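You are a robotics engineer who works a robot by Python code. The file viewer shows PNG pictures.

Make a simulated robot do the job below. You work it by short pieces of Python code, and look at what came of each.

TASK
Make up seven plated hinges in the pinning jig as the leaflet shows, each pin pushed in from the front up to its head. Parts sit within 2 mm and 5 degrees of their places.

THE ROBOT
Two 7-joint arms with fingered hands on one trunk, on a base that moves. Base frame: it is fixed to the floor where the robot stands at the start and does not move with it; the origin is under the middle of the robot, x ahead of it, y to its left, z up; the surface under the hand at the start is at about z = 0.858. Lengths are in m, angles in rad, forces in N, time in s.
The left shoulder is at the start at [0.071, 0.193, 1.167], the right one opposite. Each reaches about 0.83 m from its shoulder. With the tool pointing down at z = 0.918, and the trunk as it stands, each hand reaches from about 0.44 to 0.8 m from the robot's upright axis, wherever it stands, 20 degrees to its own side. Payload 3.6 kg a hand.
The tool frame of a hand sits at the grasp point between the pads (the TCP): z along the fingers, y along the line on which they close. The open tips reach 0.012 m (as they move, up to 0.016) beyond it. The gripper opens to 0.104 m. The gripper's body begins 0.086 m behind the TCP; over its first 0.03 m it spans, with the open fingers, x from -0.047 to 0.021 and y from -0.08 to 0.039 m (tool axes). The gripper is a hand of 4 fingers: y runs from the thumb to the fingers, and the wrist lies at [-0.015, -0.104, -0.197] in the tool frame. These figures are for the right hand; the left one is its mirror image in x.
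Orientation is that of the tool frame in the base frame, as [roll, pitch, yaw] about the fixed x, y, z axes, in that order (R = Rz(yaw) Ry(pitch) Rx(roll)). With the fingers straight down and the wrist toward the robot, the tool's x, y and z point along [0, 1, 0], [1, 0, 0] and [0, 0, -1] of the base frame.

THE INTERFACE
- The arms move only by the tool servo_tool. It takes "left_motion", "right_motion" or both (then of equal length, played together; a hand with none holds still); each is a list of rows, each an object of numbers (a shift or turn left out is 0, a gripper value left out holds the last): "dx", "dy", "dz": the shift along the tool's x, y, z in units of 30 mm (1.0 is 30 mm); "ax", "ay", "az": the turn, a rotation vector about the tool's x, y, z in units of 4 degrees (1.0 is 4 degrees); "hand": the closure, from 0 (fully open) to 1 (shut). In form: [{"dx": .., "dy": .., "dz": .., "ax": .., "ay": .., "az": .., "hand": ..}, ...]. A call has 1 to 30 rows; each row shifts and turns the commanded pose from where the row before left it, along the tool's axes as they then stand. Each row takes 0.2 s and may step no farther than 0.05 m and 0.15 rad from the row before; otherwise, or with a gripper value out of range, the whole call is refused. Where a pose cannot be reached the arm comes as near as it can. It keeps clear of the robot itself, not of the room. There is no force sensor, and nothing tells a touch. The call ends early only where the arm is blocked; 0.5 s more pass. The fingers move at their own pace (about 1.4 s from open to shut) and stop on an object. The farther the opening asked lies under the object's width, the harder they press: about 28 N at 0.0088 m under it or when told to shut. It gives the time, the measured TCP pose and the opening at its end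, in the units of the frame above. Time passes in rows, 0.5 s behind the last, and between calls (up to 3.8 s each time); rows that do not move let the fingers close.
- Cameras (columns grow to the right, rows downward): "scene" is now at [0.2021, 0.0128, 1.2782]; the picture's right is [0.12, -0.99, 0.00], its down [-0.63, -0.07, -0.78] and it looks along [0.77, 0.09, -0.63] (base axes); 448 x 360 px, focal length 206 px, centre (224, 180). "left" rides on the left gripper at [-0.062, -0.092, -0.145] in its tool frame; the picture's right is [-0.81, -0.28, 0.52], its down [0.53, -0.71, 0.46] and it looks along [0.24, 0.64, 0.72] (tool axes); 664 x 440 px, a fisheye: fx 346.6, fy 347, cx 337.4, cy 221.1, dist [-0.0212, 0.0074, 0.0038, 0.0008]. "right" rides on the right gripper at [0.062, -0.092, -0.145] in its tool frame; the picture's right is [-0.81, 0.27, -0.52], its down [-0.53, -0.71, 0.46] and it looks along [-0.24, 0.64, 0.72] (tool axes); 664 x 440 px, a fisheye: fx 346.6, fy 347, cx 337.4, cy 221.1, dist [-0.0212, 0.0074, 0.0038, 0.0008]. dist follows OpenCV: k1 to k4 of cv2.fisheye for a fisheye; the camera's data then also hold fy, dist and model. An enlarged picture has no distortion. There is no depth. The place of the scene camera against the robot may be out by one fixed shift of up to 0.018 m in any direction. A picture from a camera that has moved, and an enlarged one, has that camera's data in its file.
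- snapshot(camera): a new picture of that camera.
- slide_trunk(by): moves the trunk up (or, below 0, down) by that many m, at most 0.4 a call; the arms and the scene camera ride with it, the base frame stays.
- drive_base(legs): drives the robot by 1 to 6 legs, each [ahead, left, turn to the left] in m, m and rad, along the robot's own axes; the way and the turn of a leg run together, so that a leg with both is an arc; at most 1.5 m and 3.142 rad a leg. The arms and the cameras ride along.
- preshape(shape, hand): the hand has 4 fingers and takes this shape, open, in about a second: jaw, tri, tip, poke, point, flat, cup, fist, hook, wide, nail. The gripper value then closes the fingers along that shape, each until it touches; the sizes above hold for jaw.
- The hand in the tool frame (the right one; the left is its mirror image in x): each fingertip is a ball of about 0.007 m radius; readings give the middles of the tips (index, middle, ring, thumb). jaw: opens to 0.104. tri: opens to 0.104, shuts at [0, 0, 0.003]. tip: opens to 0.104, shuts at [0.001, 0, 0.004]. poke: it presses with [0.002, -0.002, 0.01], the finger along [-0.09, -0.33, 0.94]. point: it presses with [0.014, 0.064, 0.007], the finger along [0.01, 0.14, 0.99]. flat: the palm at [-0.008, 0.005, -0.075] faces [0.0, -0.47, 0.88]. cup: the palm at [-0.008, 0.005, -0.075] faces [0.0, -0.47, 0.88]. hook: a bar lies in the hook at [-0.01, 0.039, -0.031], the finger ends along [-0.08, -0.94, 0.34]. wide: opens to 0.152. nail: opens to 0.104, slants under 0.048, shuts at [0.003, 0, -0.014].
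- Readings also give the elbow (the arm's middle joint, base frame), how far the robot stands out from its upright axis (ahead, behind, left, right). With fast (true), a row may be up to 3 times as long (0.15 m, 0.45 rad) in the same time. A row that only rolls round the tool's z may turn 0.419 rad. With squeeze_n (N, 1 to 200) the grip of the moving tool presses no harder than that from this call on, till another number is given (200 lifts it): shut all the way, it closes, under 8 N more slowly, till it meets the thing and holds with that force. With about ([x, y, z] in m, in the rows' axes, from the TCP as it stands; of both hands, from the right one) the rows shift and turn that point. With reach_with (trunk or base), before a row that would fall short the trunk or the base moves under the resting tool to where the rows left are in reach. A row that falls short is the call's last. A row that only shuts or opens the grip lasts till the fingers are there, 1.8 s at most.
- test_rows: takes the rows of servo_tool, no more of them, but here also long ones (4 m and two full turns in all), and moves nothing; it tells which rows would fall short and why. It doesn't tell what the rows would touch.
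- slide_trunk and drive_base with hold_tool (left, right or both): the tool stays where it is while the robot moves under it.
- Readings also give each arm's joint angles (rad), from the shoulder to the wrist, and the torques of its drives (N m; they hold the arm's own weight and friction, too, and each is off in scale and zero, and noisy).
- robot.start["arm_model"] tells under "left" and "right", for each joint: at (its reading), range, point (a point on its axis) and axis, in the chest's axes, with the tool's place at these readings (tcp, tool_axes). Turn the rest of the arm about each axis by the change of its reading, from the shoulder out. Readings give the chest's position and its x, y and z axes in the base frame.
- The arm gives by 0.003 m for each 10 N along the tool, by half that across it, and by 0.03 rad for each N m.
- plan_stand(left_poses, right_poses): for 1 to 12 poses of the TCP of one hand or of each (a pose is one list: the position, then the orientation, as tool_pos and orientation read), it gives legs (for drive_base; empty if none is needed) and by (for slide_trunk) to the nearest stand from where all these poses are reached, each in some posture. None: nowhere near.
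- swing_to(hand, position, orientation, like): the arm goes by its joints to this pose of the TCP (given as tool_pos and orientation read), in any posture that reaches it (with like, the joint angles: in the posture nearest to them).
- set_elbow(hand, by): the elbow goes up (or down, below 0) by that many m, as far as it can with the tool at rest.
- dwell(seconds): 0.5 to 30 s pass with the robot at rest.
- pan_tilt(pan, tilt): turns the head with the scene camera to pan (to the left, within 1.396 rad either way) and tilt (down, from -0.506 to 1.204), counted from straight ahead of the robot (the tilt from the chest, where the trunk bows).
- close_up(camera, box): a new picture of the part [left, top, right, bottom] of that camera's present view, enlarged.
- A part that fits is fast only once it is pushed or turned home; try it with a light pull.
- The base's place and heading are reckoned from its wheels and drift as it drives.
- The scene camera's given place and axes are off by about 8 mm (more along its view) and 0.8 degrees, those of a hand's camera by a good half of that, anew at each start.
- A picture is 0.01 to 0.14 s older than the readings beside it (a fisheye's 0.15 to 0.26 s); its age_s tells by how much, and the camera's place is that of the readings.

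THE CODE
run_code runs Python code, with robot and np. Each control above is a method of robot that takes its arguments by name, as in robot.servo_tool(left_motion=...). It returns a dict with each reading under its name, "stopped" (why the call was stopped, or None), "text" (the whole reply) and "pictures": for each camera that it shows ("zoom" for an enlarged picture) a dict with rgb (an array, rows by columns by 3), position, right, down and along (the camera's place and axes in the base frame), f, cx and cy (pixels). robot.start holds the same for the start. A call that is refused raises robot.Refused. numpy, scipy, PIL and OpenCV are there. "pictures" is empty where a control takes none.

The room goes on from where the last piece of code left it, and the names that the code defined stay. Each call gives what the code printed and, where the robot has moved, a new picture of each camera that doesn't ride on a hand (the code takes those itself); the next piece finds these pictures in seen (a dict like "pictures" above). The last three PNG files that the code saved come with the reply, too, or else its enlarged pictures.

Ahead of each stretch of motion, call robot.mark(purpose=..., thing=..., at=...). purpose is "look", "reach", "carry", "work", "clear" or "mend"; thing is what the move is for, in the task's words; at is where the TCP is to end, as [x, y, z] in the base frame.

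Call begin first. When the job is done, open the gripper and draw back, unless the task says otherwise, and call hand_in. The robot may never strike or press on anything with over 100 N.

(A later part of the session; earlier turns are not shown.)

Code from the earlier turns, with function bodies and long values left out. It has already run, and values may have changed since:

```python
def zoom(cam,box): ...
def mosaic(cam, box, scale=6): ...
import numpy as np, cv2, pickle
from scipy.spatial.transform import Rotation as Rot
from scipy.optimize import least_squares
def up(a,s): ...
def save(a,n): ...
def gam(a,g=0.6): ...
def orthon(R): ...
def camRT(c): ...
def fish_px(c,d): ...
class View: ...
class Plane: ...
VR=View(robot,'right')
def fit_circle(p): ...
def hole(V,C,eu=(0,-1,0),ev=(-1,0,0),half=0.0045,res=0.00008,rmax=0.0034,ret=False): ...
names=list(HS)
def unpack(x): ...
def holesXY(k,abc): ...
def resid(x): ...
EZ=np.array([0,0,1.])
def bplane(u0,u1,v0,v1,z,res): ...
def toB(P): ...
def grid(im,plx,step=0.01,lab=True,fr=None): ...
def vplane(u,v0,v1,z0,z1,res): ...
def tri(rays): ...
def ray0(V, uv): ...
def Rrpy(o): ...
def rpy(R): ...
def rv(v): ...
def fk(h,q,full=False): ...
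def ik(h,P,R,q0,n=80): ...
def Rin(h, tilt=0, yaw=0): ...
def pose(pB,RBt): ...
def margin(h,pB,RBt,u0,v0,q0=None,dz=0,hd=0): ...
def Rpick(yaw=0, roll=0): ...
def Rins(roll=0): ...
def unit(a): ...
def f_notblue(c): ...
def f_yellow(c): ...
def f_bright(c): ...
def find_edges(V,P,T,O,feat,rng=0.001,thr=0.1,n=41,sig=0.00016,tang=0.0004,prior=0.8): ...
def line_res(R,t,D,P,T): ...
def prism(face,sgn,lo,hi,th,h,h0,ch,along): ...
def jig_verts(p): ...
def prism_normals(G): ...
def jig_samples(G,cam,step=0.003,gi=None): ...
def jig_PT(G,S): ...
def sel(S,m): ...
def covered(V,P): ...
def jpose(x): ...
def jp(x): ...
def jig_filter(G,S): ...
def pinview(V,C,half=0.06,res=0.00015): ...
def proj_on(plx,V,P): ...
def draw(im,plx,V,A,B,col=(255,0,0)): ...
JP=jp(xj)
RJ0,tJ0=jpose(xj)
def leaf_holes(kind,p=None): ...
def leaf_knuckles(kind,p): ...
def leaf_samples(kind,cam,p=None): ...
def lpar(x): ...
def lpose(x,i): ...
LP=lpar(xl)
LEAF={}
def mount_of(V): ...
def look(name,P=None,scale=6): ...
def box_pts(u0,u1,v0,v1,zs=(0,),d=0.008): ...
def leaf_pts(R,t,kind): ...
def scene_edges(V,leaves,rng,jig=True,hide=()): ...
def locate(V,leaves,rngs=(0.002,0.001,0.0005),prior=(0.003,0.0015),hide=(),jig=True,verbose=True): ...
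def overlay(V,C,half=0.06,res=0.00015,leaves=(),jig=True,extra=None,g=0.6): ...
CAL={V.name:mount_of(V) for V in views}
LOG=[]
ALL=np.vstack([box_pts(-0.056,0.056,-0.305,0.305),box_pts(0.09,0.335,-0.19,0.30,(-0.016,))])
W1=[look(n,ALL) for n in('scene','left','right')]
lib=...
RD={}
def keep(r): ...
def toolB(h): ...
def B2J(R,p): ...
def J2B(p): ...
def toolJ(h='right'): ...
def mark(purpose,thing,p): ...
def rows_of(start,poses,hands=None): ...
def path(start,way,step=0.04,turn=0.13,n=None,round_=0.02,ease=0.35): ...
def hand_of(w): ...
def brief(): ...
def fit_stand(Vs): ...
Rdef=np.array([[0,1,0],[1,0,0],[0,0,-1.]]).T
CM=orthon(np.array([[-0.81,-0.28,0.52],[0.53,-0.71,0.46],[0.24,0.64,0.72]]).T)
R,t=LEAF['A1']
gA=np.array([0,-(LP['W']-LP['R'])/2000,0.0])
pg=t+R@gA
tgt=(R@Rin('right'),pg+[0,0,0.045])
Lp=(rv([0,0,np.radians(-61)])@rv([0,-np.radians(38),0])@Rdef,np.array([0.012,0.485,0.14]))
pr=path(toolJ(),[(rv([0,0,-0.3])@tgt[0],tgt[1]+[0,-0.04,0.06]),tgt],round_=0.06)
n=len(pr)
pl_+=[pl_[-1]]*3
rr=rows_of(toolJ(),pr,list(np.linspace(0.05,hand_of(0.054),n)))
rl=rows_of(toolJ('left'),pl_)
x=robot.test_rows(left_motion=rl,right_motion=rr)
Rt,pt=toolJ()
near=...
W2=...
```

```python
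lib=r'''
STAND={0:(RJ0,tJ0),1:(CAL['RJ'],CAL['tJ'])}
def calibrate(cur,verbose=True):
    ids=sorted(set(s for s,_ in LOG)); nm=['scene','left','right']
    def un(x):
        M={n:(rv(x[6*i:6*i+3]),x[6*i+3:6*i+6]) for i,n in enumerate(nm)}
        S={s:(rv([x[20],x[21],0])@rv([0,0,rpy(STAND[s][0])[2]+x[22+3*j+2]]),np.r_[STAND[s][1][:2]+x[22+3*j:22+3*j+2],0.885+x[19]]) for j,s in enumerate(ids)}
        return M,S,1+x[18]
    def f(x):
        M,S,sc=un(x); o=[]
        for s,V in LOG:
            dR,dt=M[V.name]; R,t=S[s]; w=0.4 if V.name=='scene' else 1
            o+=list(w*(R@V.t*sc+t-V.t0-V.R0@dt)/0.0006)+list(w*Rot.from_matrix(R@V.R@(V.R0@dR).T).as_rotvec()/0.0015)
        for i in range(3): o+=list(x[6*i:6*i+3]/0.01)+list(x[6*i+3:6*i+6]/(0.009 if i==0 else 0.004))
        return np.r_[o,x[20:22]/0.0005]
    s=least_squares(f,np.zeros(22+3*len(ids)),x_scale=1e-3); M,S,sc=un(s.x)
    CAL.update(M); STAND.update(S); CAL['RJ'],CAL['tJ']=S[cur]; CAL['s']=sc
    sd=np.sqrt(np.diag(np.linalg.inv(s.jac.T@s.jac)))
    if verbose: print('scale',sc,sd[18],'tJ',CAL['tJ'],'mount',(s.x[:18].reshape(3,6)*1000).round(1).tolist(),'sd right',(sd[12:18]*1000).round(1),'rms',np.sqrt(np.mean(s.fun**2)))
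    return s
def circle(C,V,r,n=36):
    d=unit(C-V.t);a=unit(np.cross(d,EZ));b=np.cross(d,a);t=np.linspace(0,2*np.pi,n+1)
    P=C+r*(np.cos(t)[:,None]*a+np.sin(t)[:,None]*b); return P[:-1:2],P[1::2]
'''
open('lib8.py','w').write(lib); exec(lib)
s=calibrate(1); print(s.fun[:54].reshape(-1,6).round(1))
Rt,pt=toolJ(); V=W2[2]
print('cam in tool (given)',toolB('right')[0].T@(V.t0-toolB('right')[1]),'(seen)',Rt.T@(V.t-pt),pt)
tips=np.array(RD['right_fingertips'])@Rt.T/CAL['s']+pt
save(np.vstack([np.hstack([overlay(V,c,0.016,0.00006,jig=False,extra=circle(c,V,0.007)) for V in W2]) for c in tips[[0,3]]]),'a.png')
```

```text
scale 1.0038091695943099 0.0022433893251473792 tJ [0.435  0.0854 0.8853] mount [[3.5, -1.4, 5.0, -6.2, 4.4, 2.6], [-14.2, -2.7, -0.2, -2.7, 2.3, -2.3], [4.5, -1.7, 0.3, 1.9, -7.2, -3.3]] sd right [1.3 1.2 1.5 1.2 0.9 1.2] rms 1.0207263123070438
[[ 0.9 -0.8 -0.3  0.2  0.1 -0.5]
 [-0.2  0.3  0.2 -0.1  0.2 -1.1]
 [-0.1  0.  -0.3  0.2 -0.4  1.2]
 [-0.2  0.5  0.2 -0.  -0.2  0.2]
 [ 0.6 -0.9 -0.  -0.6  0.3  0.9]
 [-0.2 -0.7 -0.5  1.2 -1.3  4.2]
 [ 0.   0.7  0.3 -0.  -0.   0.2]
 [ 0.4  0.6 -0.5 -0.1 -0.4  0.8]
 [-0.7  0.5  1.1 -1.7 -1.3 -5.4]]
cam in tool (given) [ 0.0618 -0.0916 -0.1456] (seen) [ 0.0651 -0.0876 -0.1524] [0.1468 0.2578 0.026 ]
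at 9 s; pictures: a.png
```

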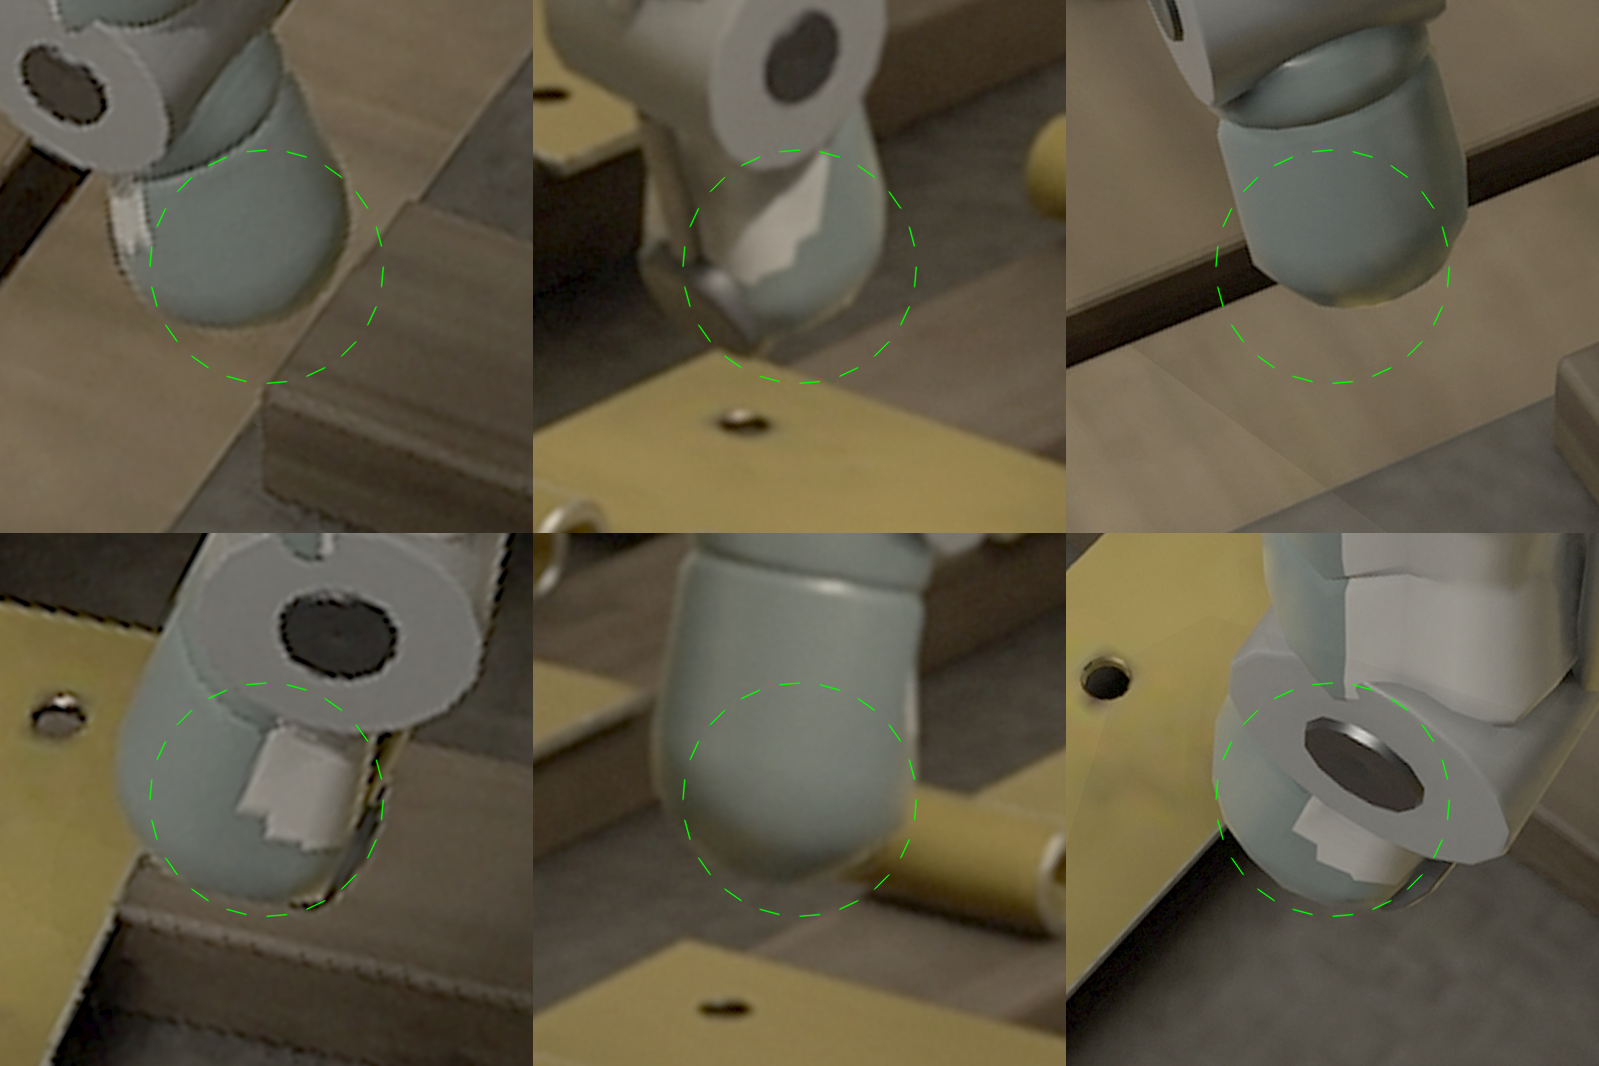

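```python
def tri_px(C,Vs,uvs,half,res):
    return tri([(V.t,pinview(V,C,half,res).at(uv)[0]-V.t) for V,uv in zip(Vs,uvs) if uv is not None])
pi_,e=tri_px(tips[0],W2,[(228,207),(232,222),(279,187)],0.016,0.00006);print(pi_,np.array(e),pi_-tips[0])
pth,e=tri_px(tips[3],W2,[(247,240),(255,219),(274,245)],0.016,0.00006);print(pth,np.array(e),pth-tips[3])
# camera in the tool frame
Rg=np.mean([Rrpy(o).T@V.R0 for o,V in (([3.141,0,1.571],VR),([3.14,0.001,1.34],W1[2]),(RD['right_orientation'],W2[2]))],0); Rg=orthon(Rg)
RTC=Rg@CAL['right'][0]
Rv=W2[2].R@RTC.T
print(np.degrees(rpy(Rv)))
ft=np.array(RD['right_fingertips'])
for p,f in ((pi_,ft[0]),(pth,ft[3])): print(Rv.T@(W2[2].t-p)+f)
for V in (VR,W1[2]): print(np.degrees(rpy(V.R@RTC.T)))
```

```text
[0.1481 0.2938 0.0247] [0.0008 0.0005 0.001 ] [0.0012 0.0025 0.0034]
[0.1474 0.2237 0.0255] [0.0009 0.0006 0.0007] [0.0002 0.0004 0.0026]
[-179.9      -0.1436  179.6637]
[ 0.0652 -0.0906 -0.149 ]
[ 0.0646 -0.0888 -0.1498]
[179.9022  -0.0168 103.4089]
[179.8389  -0.0367  89.8815]
at 9 s; pictures: none, as the robot has not moved
```

```python
TTC=np.array([0.0649,-0.0897,-0.1494])
def toolV(V):
    R=V.R@RTC.T; return R,V.t-R@TTC
def tipsJ(T): return np.array(RD['right_fingertips'])@T[0].T+T[1]
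print(tri_px(tips[3],W2,[(339,636-533),None,(1364-1066,763-533)],0.016,0.00006))
print(tri_px(tips[0],W2,[(63,84),(801-533,58),None],0.016,0.00006))
T=toolV(W2[2]); tp=tipsJ(T); print(T[1],tp)
save(np.vstack([np.hstack([overlay(V,c,0.016,0.00006,jig=False,extra=circle(c,V,r)) for V in W2]) for c,r in zip(tp[[0,3]],(0.0068,0.0075))]),'a.png')
```

```text
(array([0.1417, 0.2169, 0.0429]), [np.float64(0.0003175586001692342), np.float64(0.0003175586001692478)])
(array([0.1386, 0.3003, 0.0392]), [np.float64(0.0004202609714744904), np.float64(0.0004202609714745735)])
[0.1475 0.2593 0.029 ] [[0.1478 0.2929 0.0242]
 [0.1557 0.2549 0.0762]
 [0.1723 0.2516 0.0849]
 [0.1477 0.2246 0.0259]]
at 9 s; pictures: a.png
```

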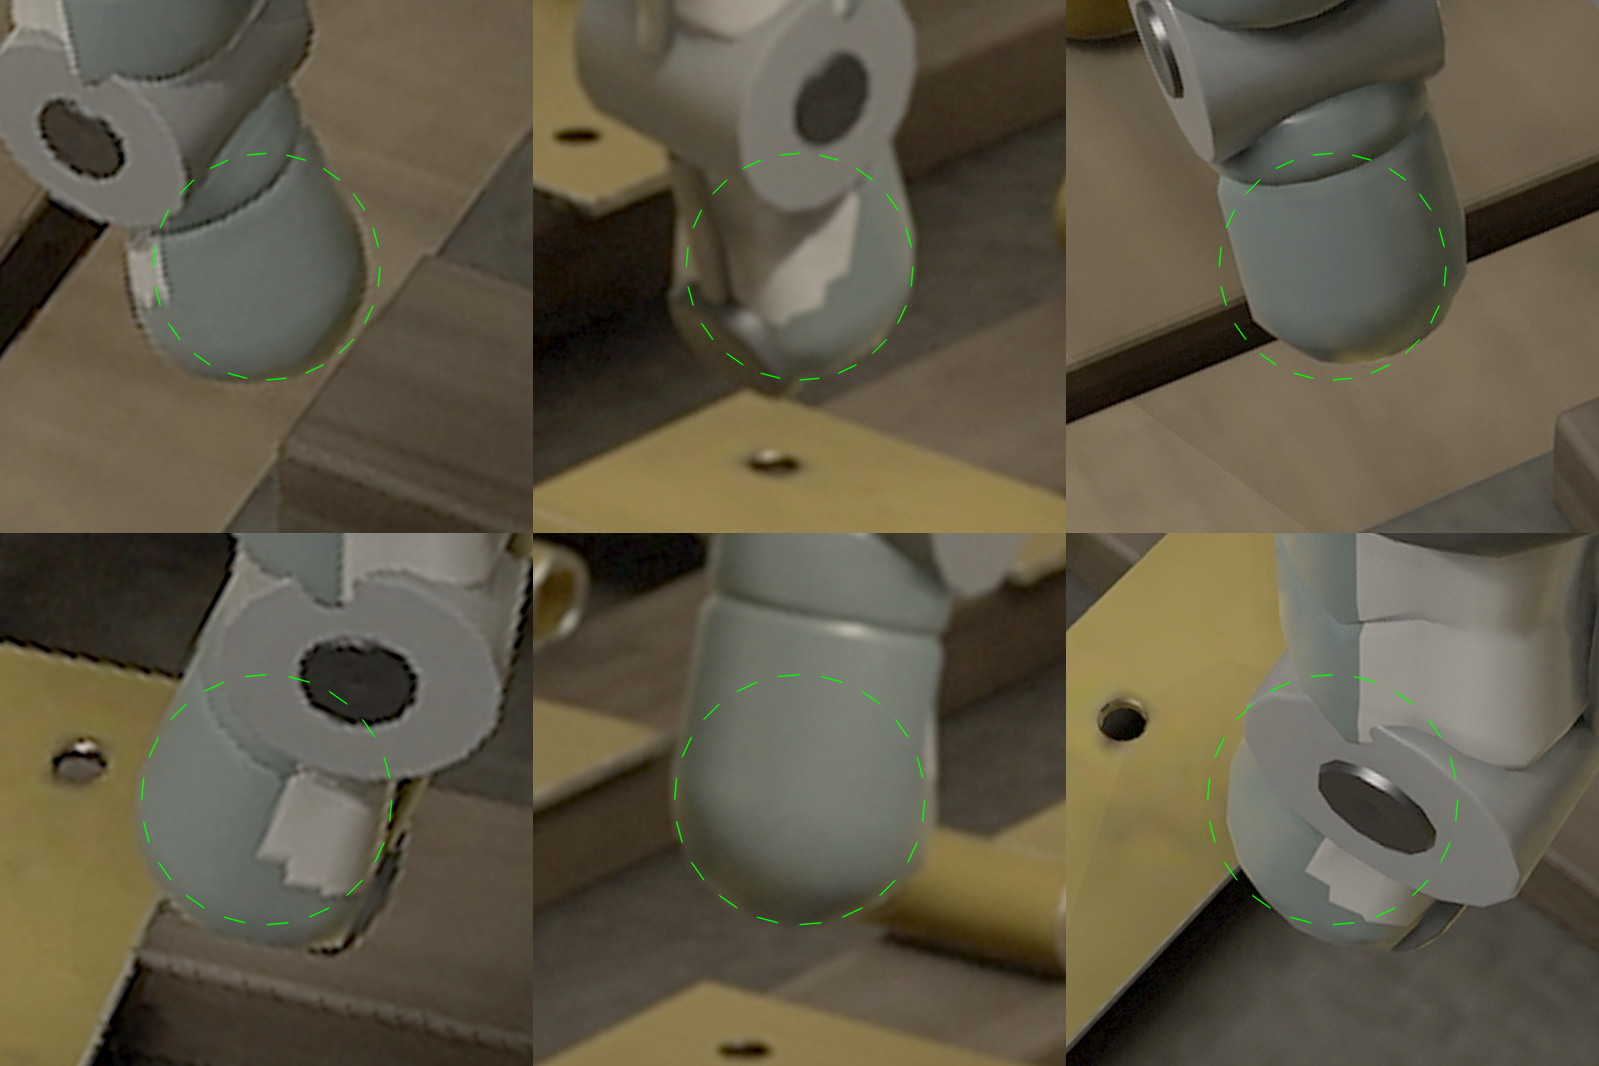

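```python
lib=r'''
def go(start,poses,hands=None,**kw):
    rows=rows_of(start,poses,hands)
    r=keep(robot.servo_tool(right_motion=rows,**kw)); return r
def Rx(a): return rv([np.radians(a),0,0])
def Ry(a): return rv([0,np.radians(a),0])
def Rz(a): return rv([0,0,np.radians(a)])
def show(T,nm=''): print(nm,(T[1]*1000).round(2),np.degrees(rpy(T[0])).round(2))
def dpose(A,B,nm='diff'): print(nm,((A[1]-B[1])*1000).round(2),np.degrees(Rot.from_matrix(A[0]@B[0].T).as_rotvec()).round(2))
def comp(A,B): return A[0]@B[0],A[0]@B[1]+A[1]
def inv(A): return A[0].T,-A[0].T@A[1]
def lookR(T,P,leaves,**kw):
    """the right hand's camera, starting from the expected tool pose T"""
    V=look('right'); V.R=T[0]@RTC; V.t=T[1]+T[0]@TTC; V.cover(robot,P,kw.pop('scale',5))
    locate(V,leaves,kw.pop('rngs',(0.003,0.002,0.001,0.0005)),prior=(0.01,0.004),**kw); V.rd=dict(RD); return V
def lookO(name,P,leaves,prev=None,**kw):
    V=look(name)
    if prev is not None:
        V.R=prev.R@prev.Rk0.T@V.R; V.t=V.t+prev.t-prev.tk0
    V.Rk0,V.tk0=V.Rk,V.tk
    V.cover(robot,P); locate(V,leaves,kw.pop('rngs',(0.003,0.002,0.001,0.0005)),prior=(0.01,0.004),**kw); return V
'''
open('lib9.py','w').write(lib); exec(lib)
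T=toolV(W2[2])
GA=(Rx(3)@Rin('right'),np.array([0,-(LP['W']-LP['R'])/2000,0.0018+0.004]))
Tg=comp(LEAF['A1'],GA); show(Tg)
mark('reach','first three-knuckle leaf',Tg[1])
ps=path(T,[(Tg[0],Tg[1]+[0,0,0.015]),Tg],n=4,round_=0.01,ease=0.6)
T0r=toolJ()
go(T,ps,[hand_of(0.051)]*4); brief()
nearA=np.vstack([box_pts(0.09,0.20,0.15,0.30,(-0.016,)),box_pts(0.0,0.056,0.17,0.305)])
V3=lookR(Tg,nearA,names); T=toolV(V3); dpose(T,Tg); dpose(T,toolJ(),'vs reading')
S3=lookO('scene',nearA,names); L3=lookO('left',nearA,names)
tp=tipsJ(T)
save(np.hstack([overlay(V,Tg[1],0.04,0.00012,jig=False,extra=[np.vstack(x) for x in zip(circle(tp[0],V,.0068),circle(tp[3],V,.0075))]) for V in (S3,L3,V3)]),'a.png')
```

```text
[146.27 261.69 -10.45] [ 177.      0.   -179.61]
t 10.4 tcpJ [145.9 261.4 -12. ] rpy [ 176.7    0.2 -179.3] w 0.051 q [1.66, 0.227, -1.293, 1.408, 1.499, -1.054, -0.564]
 tips [[-0.0006, 0.0332, 0.0041], [-0.0081, -0.0045, -0.0472], [-0.0244, -0.007, -0.0546], [-0.0001, -0.0343, 0.0031]]
right n 263 in 236 med 0.077 rot [ 3.4 -3.1  8.9] shift [ 0.47  1.34 -0.75] sd [0.13 0.25 0.21]
diff [ 0.05  2.41 -0.21] [ 0.2  -0.18  0.51]
vs reading [0.39 2.71 1.3 ] [-0.11  0.02  0.21]
scene n 523 in 447 med 0.074 rot [-1.8 -0.9  0.1] shift [-0.5   1.4   0.37] sd [0.16 0.26 0.24]
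left n 466 in 376 med 0.069 rot [ 0.5 -0.8  1. ] shift [-0.07 -0.02 -0.17] sd [0.17 0.21 0.2 ]
at 10 s; pictures: scene
```

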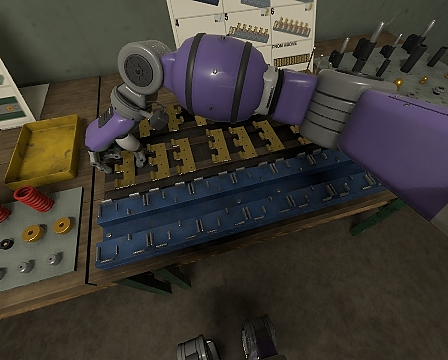

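View /workdir/runs/start0/a.png

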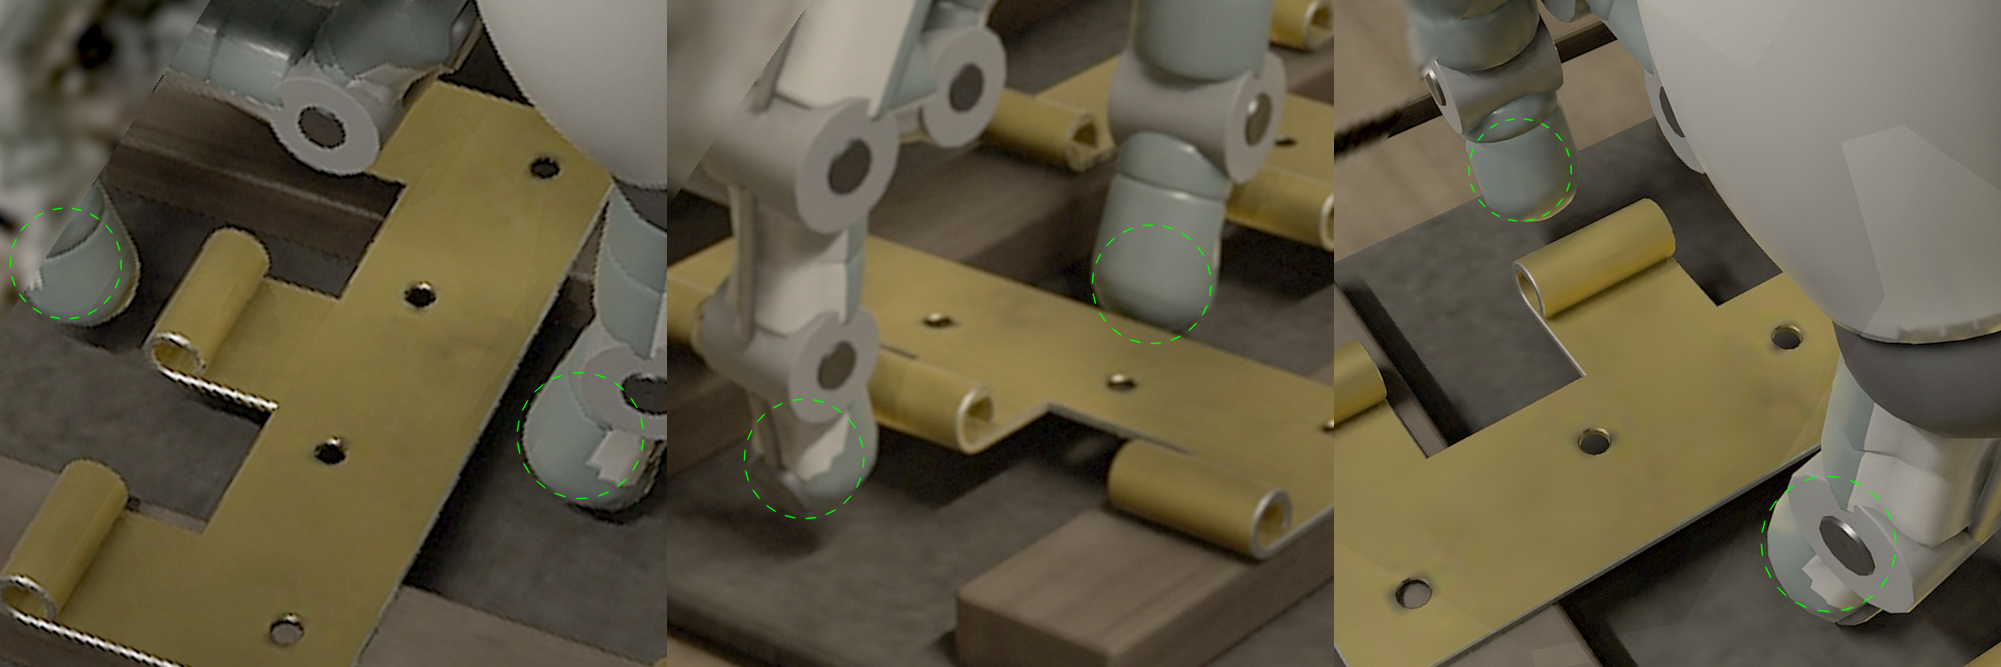

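```python
print(V3.read, V3.base['age_s'],[z['age_s'] for z in V3.tiles],[z['position'] for z in V3.tiles][::4])
V3b=lookR(T,np.vstack([nearA,box_pts(-0.056,0.056,0.12,0.305)]),names); Tb=toolV(V3b); dpose(Tb,T); print(V3b.read,V3b.t0-V3.t0)
S3b=lookO('scene',np.vstack([nearA,ALL[::3]]),names); L3b=lookO('left',ALL,names); print(S3b.t-S3.t,L3b.t-L3.t)
tp=tipsJ(Tb)
save(np.hstack([overlay(V,Tg[1]+[0,0,0.01],0.045,0.00013,jig=False,extra=[np.vstack(x) for x in zip(circle(tp[0],V,.0068),circle(tp[3],V,.0075))]) for V in (S3b,L3b,V3b)]),'a.png')
```

```text
{'stopped': None, 'text': 'taken', 'taken': ''} 0.217 [0.217, 0.217, 0.217, 0.217, 0.217, 0.217, 0.217, 0.217] [array([0.5537, 0.2231, 1.0122]), array([0.5537, 0.2231, 1.0122])]
right n 379 in 341 med 0.066 rot [1.4 0.5 0.2] shift [ 0.09 -0.18 -0.13] sd [0.1  0.15 0.08]
diff [ 0.    0.04 -0.02] [0.08 0.03 0.01]
{'stopped': None, 'text': 'taken', 'taken': ''} [0. 0. 0.]
scene n 1832 in 1611 med 0.075 rot [ 0.1 -0.5  0.6] shift [-0.35  0.6   0.38] sd [0.06 0.07 0.07]
left n 1144 in 969 med 0.078 rot [ 0.8 -0.8  1.2] shift [-0.15 -0.04  0.  ] sd [0.08 0.07 0.08]
[ 0.0001 -0.0008  0.    ] [-0.0001 -0.      0.0002]
at 10 s; pictures: none, as the robot has not moved
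```

View /workdir/runs/start0/a.png

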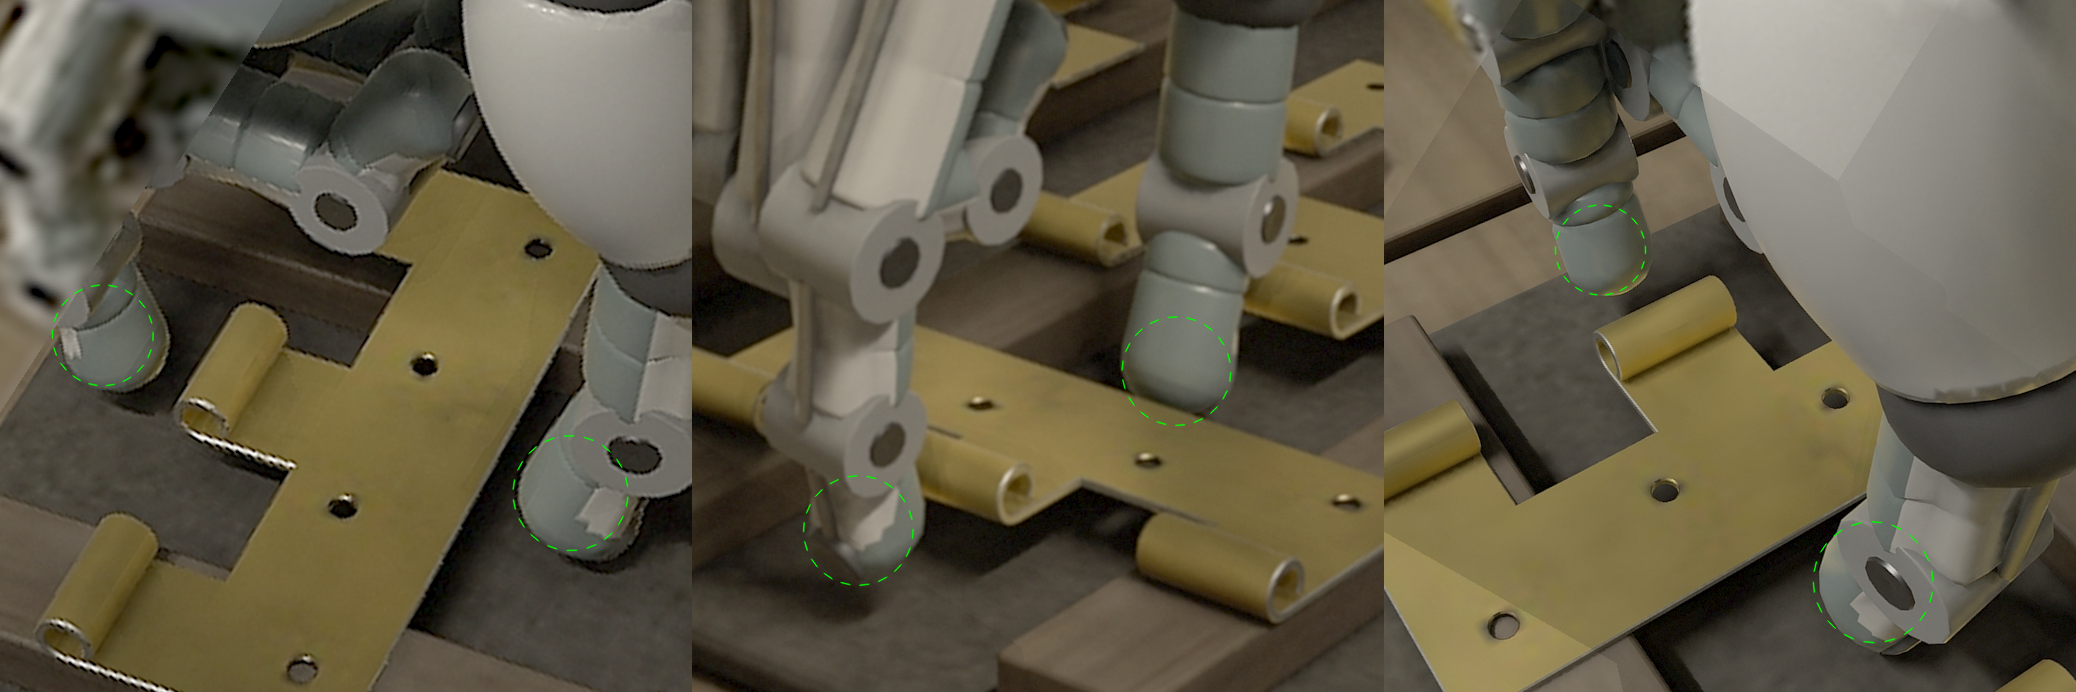

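```python
W3=[S3b,L3b,V3b]; C=Tg[1]+[0,0,0.01]
print(tri_px(C,W3,[(634,455),(1273-692,216),(1890-1384,583)],0.045,0.00013))
print(tri_px(C,W3,[(335,209),(1006-692,190),None],0.045,0.00013))
print(tri_px(C,W3,[None,(886-692,441),(1523-1384,174)],0.045,0.00013))
save(np.vstack([np.hstack([overlay(V,c,0.016,0.00006,jig=False,extra=circle(c,V,r)) for V in W3]) for c,r in zip(tp[[0,3]],(0.0068,0.0075))]),'a.png')
print(tp)
```

```text
(array([0.1387, 0.2193, 0.0056]), [np.float64(0.0009145719209018789), np.float64(0.000462739487122216), np.float64(0.00048759497502819717)])
(array([0.149 , 0.2644, 0.0212]), [np.float64(0.00042451061027369373), np.float64(0.000424510610273688)])
(array([0.1377, 0.3018, 0.0037]), [np.float64(0.00012546446485881454), np.float64(0.00012546446485882005)])
[[ 0.1464  0.2975 -0.0129]
 [ 0.1544  0.2571  0.0362]
 [ 0.1707  0.2544  0.0435]
 [ 0.147   0.2301 -0.0157]]
at 10 s; pictures: a.png
```

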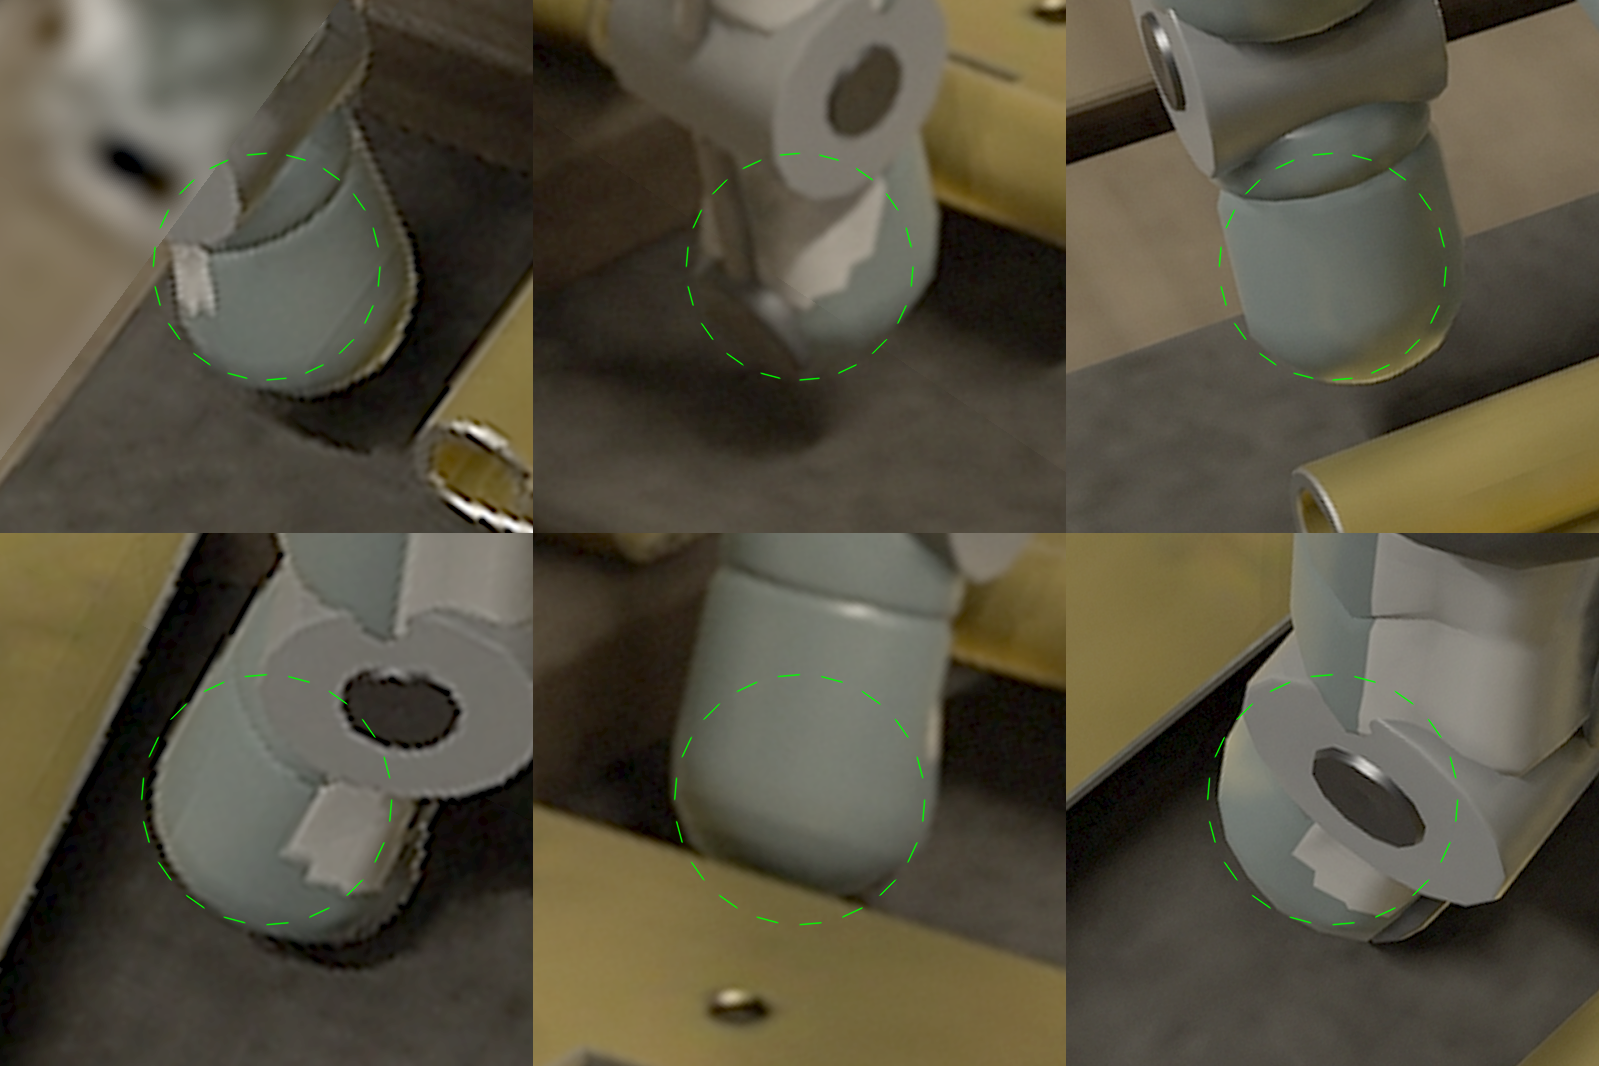

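View /workdir/runs/start0/a.png

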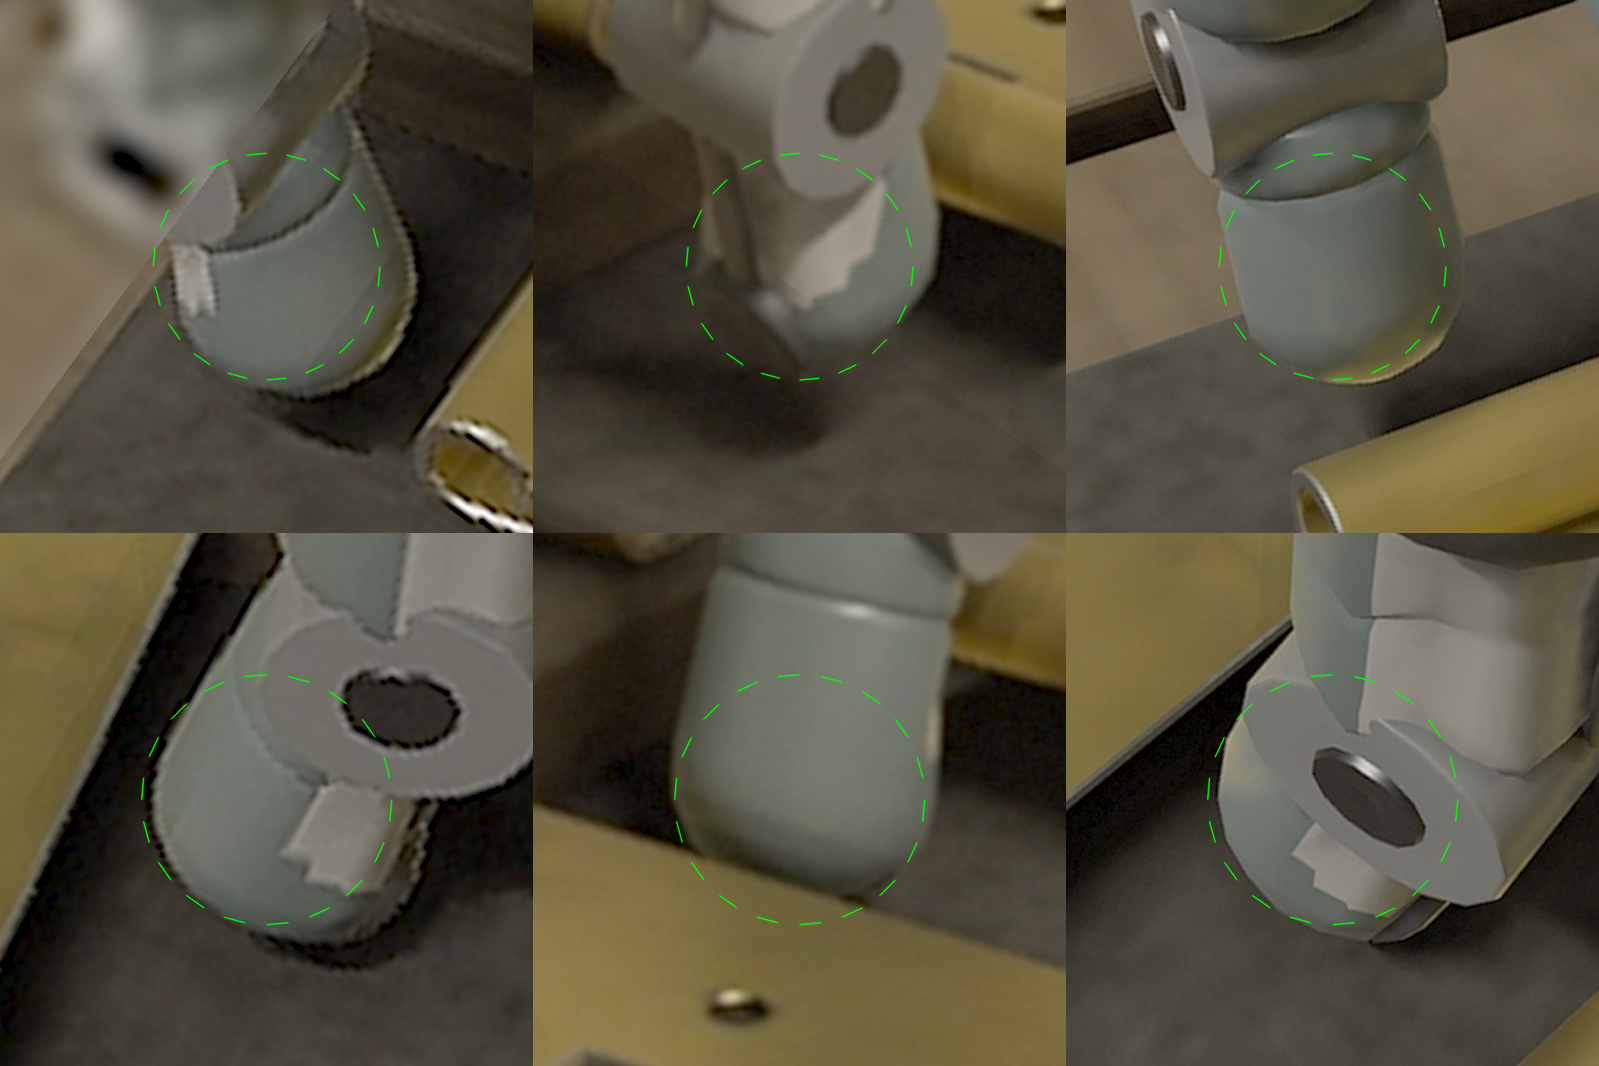

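```python
keep(robot.dwell(seconds=0.5)); brief()
V3b=lookR(T,np.vstack([nearA,box_pts(-0.056,0.056,0.12,0.305)]),names); Tb=toolV(V3b); dpose(Tb,Tg); dpose(Tb,toolJ(),'vs reading')
S3b=lookO('scene',np.vstack([nearA,ALL[::3],box_pts(0.13,0.16,0.22,0.31,(0,0.02))]),names); L3b=lookO('left',ALL,names)
W3=[S3b,L3b,V3b]; tp=tipsJ(Tb)
save(np.vstack([np.hstack([overlay(V,c,0.016,0.00006,jig=False,extra=circle(c,V,r)) for V in W3]) for c,r in zip(tp[[0,3]],(0.0068,0.0075))]),'a.png')
```

```text
t 10.9 tcpJ [145.9 261.2 -11.9] rpy [ 176.7    0.2 -179.3] w 0.051 q [1.66, 0.229, -1.293, 1.408, 1.499, -1.054, -0.562]
 tips [[-0.0006, 0.0332, 0.0041], [-0.0081, -0.0045, -0.0472], [-0.0244, -0.007, -0.0546], [-0.0001, -0.0343, 0.0031]]
right n 358 in 323 med 0.069 rot [0.5 0.4 0.6] shift [-0.06  0.01 -2.57] sd [0.1  0.15 0.09]
diff [-0.12  2.52 -2.76] [ 0.22 -0.16  0.54]
vs reading [ 0.28  3.04 -1.35] [-0.08  0.04  0.24]
scene n 1833 in 1620 med 0.075 rot [-0.  -0.6  0.6] shift [-0.34  0.78  0.35] sd [0.06 0.07 0.07]
left n 1136 in 924 med 0.089 rot [ 0.7 -1.   1.2] shift [-0.03  0.06 -0.03] sd [0.08 0.07 0.08]
at 11 s; pictures: scene, a.png
```

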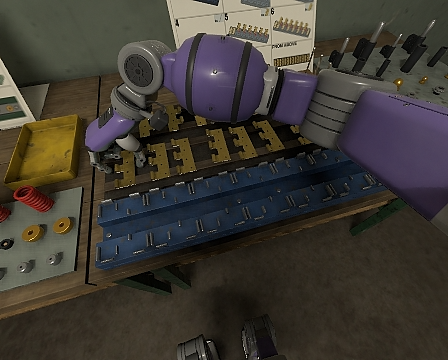

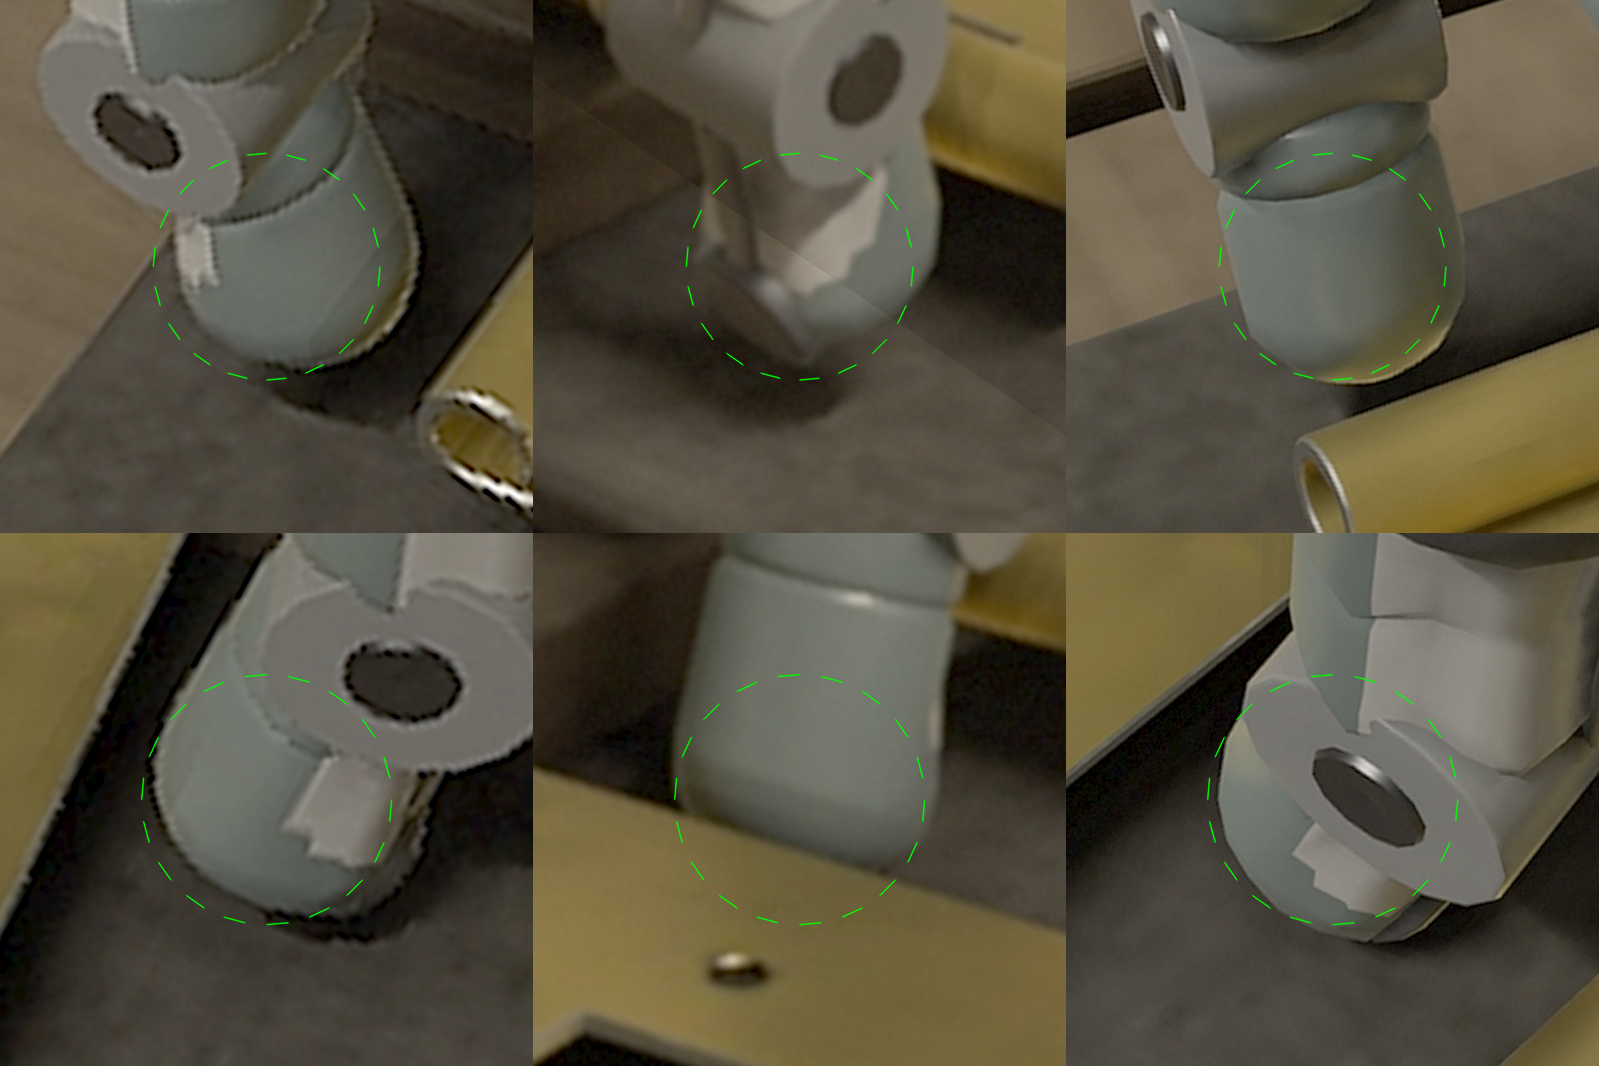

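```python
print(tri_px(tp[3],W3,[(403,681-533),None,(1368-1066,797-533)],0.016,0.00006))
print(tri_px(tp[0],W3,[(137,130),(866-533,80),(1164-1066,59)],0.016,0.00006))
LOG=LOG[:7]+[(1,V) for V in W3]
s=calibrate(1); print(s.fun[:60].reshape(-1,6).round(1))
pi_,e=tri_px(tp[0],W3,[(296,245),(291,243),(281,262)],0.016,0.00006);print(pi_,np.array(e))
pth,e=tri_px(tp[3],W3,[(283,250),(277,247),(281,279)],0.016,0.00006);print(pth,np.array(e))
RTC=Rg@CAL['right'][0]; Rv=V3b.R@RTC.T; ft=np.array(RD['right_fingertips'])
for p,f in ((pi_,ft[0]),(pth,ft[3])): print(Rv.T@(V3b.t-p)+f)
Rt,pt=toolJ(); print(Rt.T@(V3b.t-pt), np.array([0.062,-0.092,-0.145])+Rg@CAL['right'][1])
```

```text
(array([0.1385, 0.2192, 0.0043]), [np.float64(6.355776926509949e-06), np.float64(6.355776926553435e-06)])
(array([0.1376, 0.3015, 0.0014]), [np.float64(0.00015030899848678507), np.float64(6.414461275918668e-05), np.float64(9.076113355711824e-05)])
scale 0.9973966344516159 0.002007888302374873 tJ [0.4347 0.0857 0.8825] mount [[3.8, -1.8, 5.2, -5.9, 6.8, 7.0], [-14.4, -2.9, -0.1, 1.0, 3.7, 1.1], [7.7, -4.8, -2.5, -0.9, -4.6, 1.5]] sd right [1.3 1.2 1.5 1.1 0.9 1.1] rms 0.5170432541681738
[[ 0.3 -1.4 -0.8  0.2  0.1  0.1]
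 [-0.5  0.3  0.2 -0.1  0.1  0.3]
 [ 0.4  0.3  0.2 -0.6 -0.3 -0.7]
 [ 0.2  0.3  0.1 -0.  -0.1 -0. ]
 [ 0.1 -1.   0.  -0.6  0.1  0.3]
 [-1.  -0.3  0.1  0.5 -1.   0.3]
 [ 0.4  0.5  0.3 -0.   0.  -0. ]
 [ 0.2  0.4  0.2 -0.1 -0.1 -0.1]
 [ 0.8 -0.1 -0.2  0.3 -0.9  0.2]
 [-0.2  0.8 -0.3 -1.1  0.1  0.5]]
[ 0.1464  0.2959 -0.0138] [0.0007 0.0008 0.0001]
[ 0.1469  0.229  -0.0173] [0.0006 0.0001 0.0006]
[ 0.0642 -0.0885 -0.1477]
[ 0.0645 -0.089  -0.1484]
[ 0.0653 -0.0886 -0.1455] [ 0.0649 -0.088  -0.1456]
at 11 s; pictures: none, as the robot has not moved
```

```python
lib=r'''
TTC=np.array([0.0645,-0.0886,-0.1475])
def leaf_edges(V,kind,T,rng):
    R,t=T; P,Tn,O,g=leaf_samples(kind,R.T@(V.t-t)); Pw=P@R.T+t
    D,ok,e=find_edges(V,Pw,Tn@R.T,O@R.T,f_yellow,rng,thr=0.15,n=41 if rng<0.0015 else 81); ok&=covered(V,Pw)&((g<5)|(rng<0.0015))
    return D[ok],P[ok],Tn[ok]
def fit_leaf(Vs,kind,T0,rngs=(0.003,0.002,0.001,0.0005),prior=(0.1,0.004),verbose=True):
    x=np.zeros(6); c=np.array([0,(-1 if kind=='A' else 1)*0.017,0]); c0=T0[0]@c+T0[1]
    def pose(x): R=rv(x[:3])@T0[0]; return R,c0+x[3:]-R@c
    for rng in rngs:
        E=[(V,)+leaf_edges(V,kind,pose(x),rng) for V in Vs]; sg=max(0.00012,rng/5)
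        def rr(x):
            R,t=pose(x); return np.concatenate([line_res(V.R,V.t,D,P@R.T+t,Tn@R.T) for V,D,P,Tn in E])
        for k in range(5):
            w=1/np.sqrt(1+(rr(x)/(sg*(2.5 if k==0 else 1)))**2)
            s=least_squares(lambda x:np.r_[w*rr(x)/sg/2,x[:3]/prior[0],x[3:]/prior[1]],x,x_scale=1e-3,method='lm'); x=s.x
    R,t=pose(x); sd=np.sqrt(np.diag(np.linalg.inv(s.jac.T@s.jac)))
    if verbose: print('leaf',[(V.name,len(D),int((np.abs(line_res(V.R,V.t,D,P@R.T+t,Tn@R.T))<0.0002).sum())) for V,D,P,Tn in E],'med %.3f'%(np.median(np.abs(rr(x)))*1000),'sd',np.degrees(sd[:3]).round(2),(sd[3:]*1000).round(2))
    return R,t
def nest(k): return np.eye(3),np.array([0,(4-k)*JP['pitch']/1000,0.])
def shift(T,d): return T[0],T[1]+np.array(d,float)
def jigpts(k,n=1):
    v=nest(k)[1][1]; return box_pts(-0.056,0.056,max(-0.305,v-0.045-n*0.087),min(0.305,v+0.045+n*0.087))
'''
open('lib10.py','w').write(lib); exec(lib)
CAL['s']=0.997
T=toolV(V3b); dpose(T,Tg)
mark('reach','first three-knuckle leaf',Tg[1])
T1=(T[0],Tg[1]+[0,0,0.0003])
go(T,[T1,T1],[None,1.0],squeeze_n=10); brief()
rack=[n for n in names if n!='A1']
V4=lookR(T1,nearA,rack); T=toolV(V4); dpose(T,T1)
S4=lookO('scene',np.vstack([nearA,ALL[::3],box_pts(0.13,0.16,0.22,0.31,(0,0.02))]),rack); L4=lookO('left',np.vstack([nearA,jigpts(2)]),rack)
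TL=fit_leaf([V4,S4,L4],'A',LEAF['A1']); dpose(TL,LEAF['A1'],'leaf moved')
save(np.hstack([overlay(V,Tg[1],0.055,0.00017,jig=False,leaves=[('A',TL)]) for V in (S4,L4,V4)]),'a.png')
```

```text
diff [ 0.14  0.94 -0.89] [ 0.21 -0.21  0.25]
t 12.5 tcpJ [146.8 262.1  -6.2] rpy [ 176.7    0.2 -179.3] w 0.0372 q [1.663, 0.232, -1.292, 1.415, 1.499, -1.058, -0.559]
 tips [[-0.0007, 0.0249, 0.0046], [-0.0093, -0.004, -0.0522], [-0.0248, -0.0067, -0.0598], [0.0004, -0.0252, 0.003]]
right n 176 in 139 med 0.104 rot [ 1.4  6.3 -0.4] shift [ 0.82 -0.55  1.75] sd [0.16 0.29 0.19]
diff [-0.04 -0.38  1.48] [ 0.08  0.36 -0.02]
scene n 1754 in 1565 med 0.070 rot [ 0.  -0.3 -0.2] shift [0.21 0.52 0.21] sd [0.06 0.07 0.07]
left n 789 in 668 med 0.066 rot [ 0.6 -0.5  0.4] shift [ 0.45  0.15 -0.09] sd [0.11 0.12 0.11]
leaf [('right', 86, 67), ('scene', 106, 78), ('left', 73, 57)] med 0.114 sd [0.21 0.06 0.07] [0.05 0.04 0.05]
leaf moved [ 0.18 -0.26  1.38] [ 2.11  0.02 -0.24]
at 12 s; pictures: scene, a.png
```

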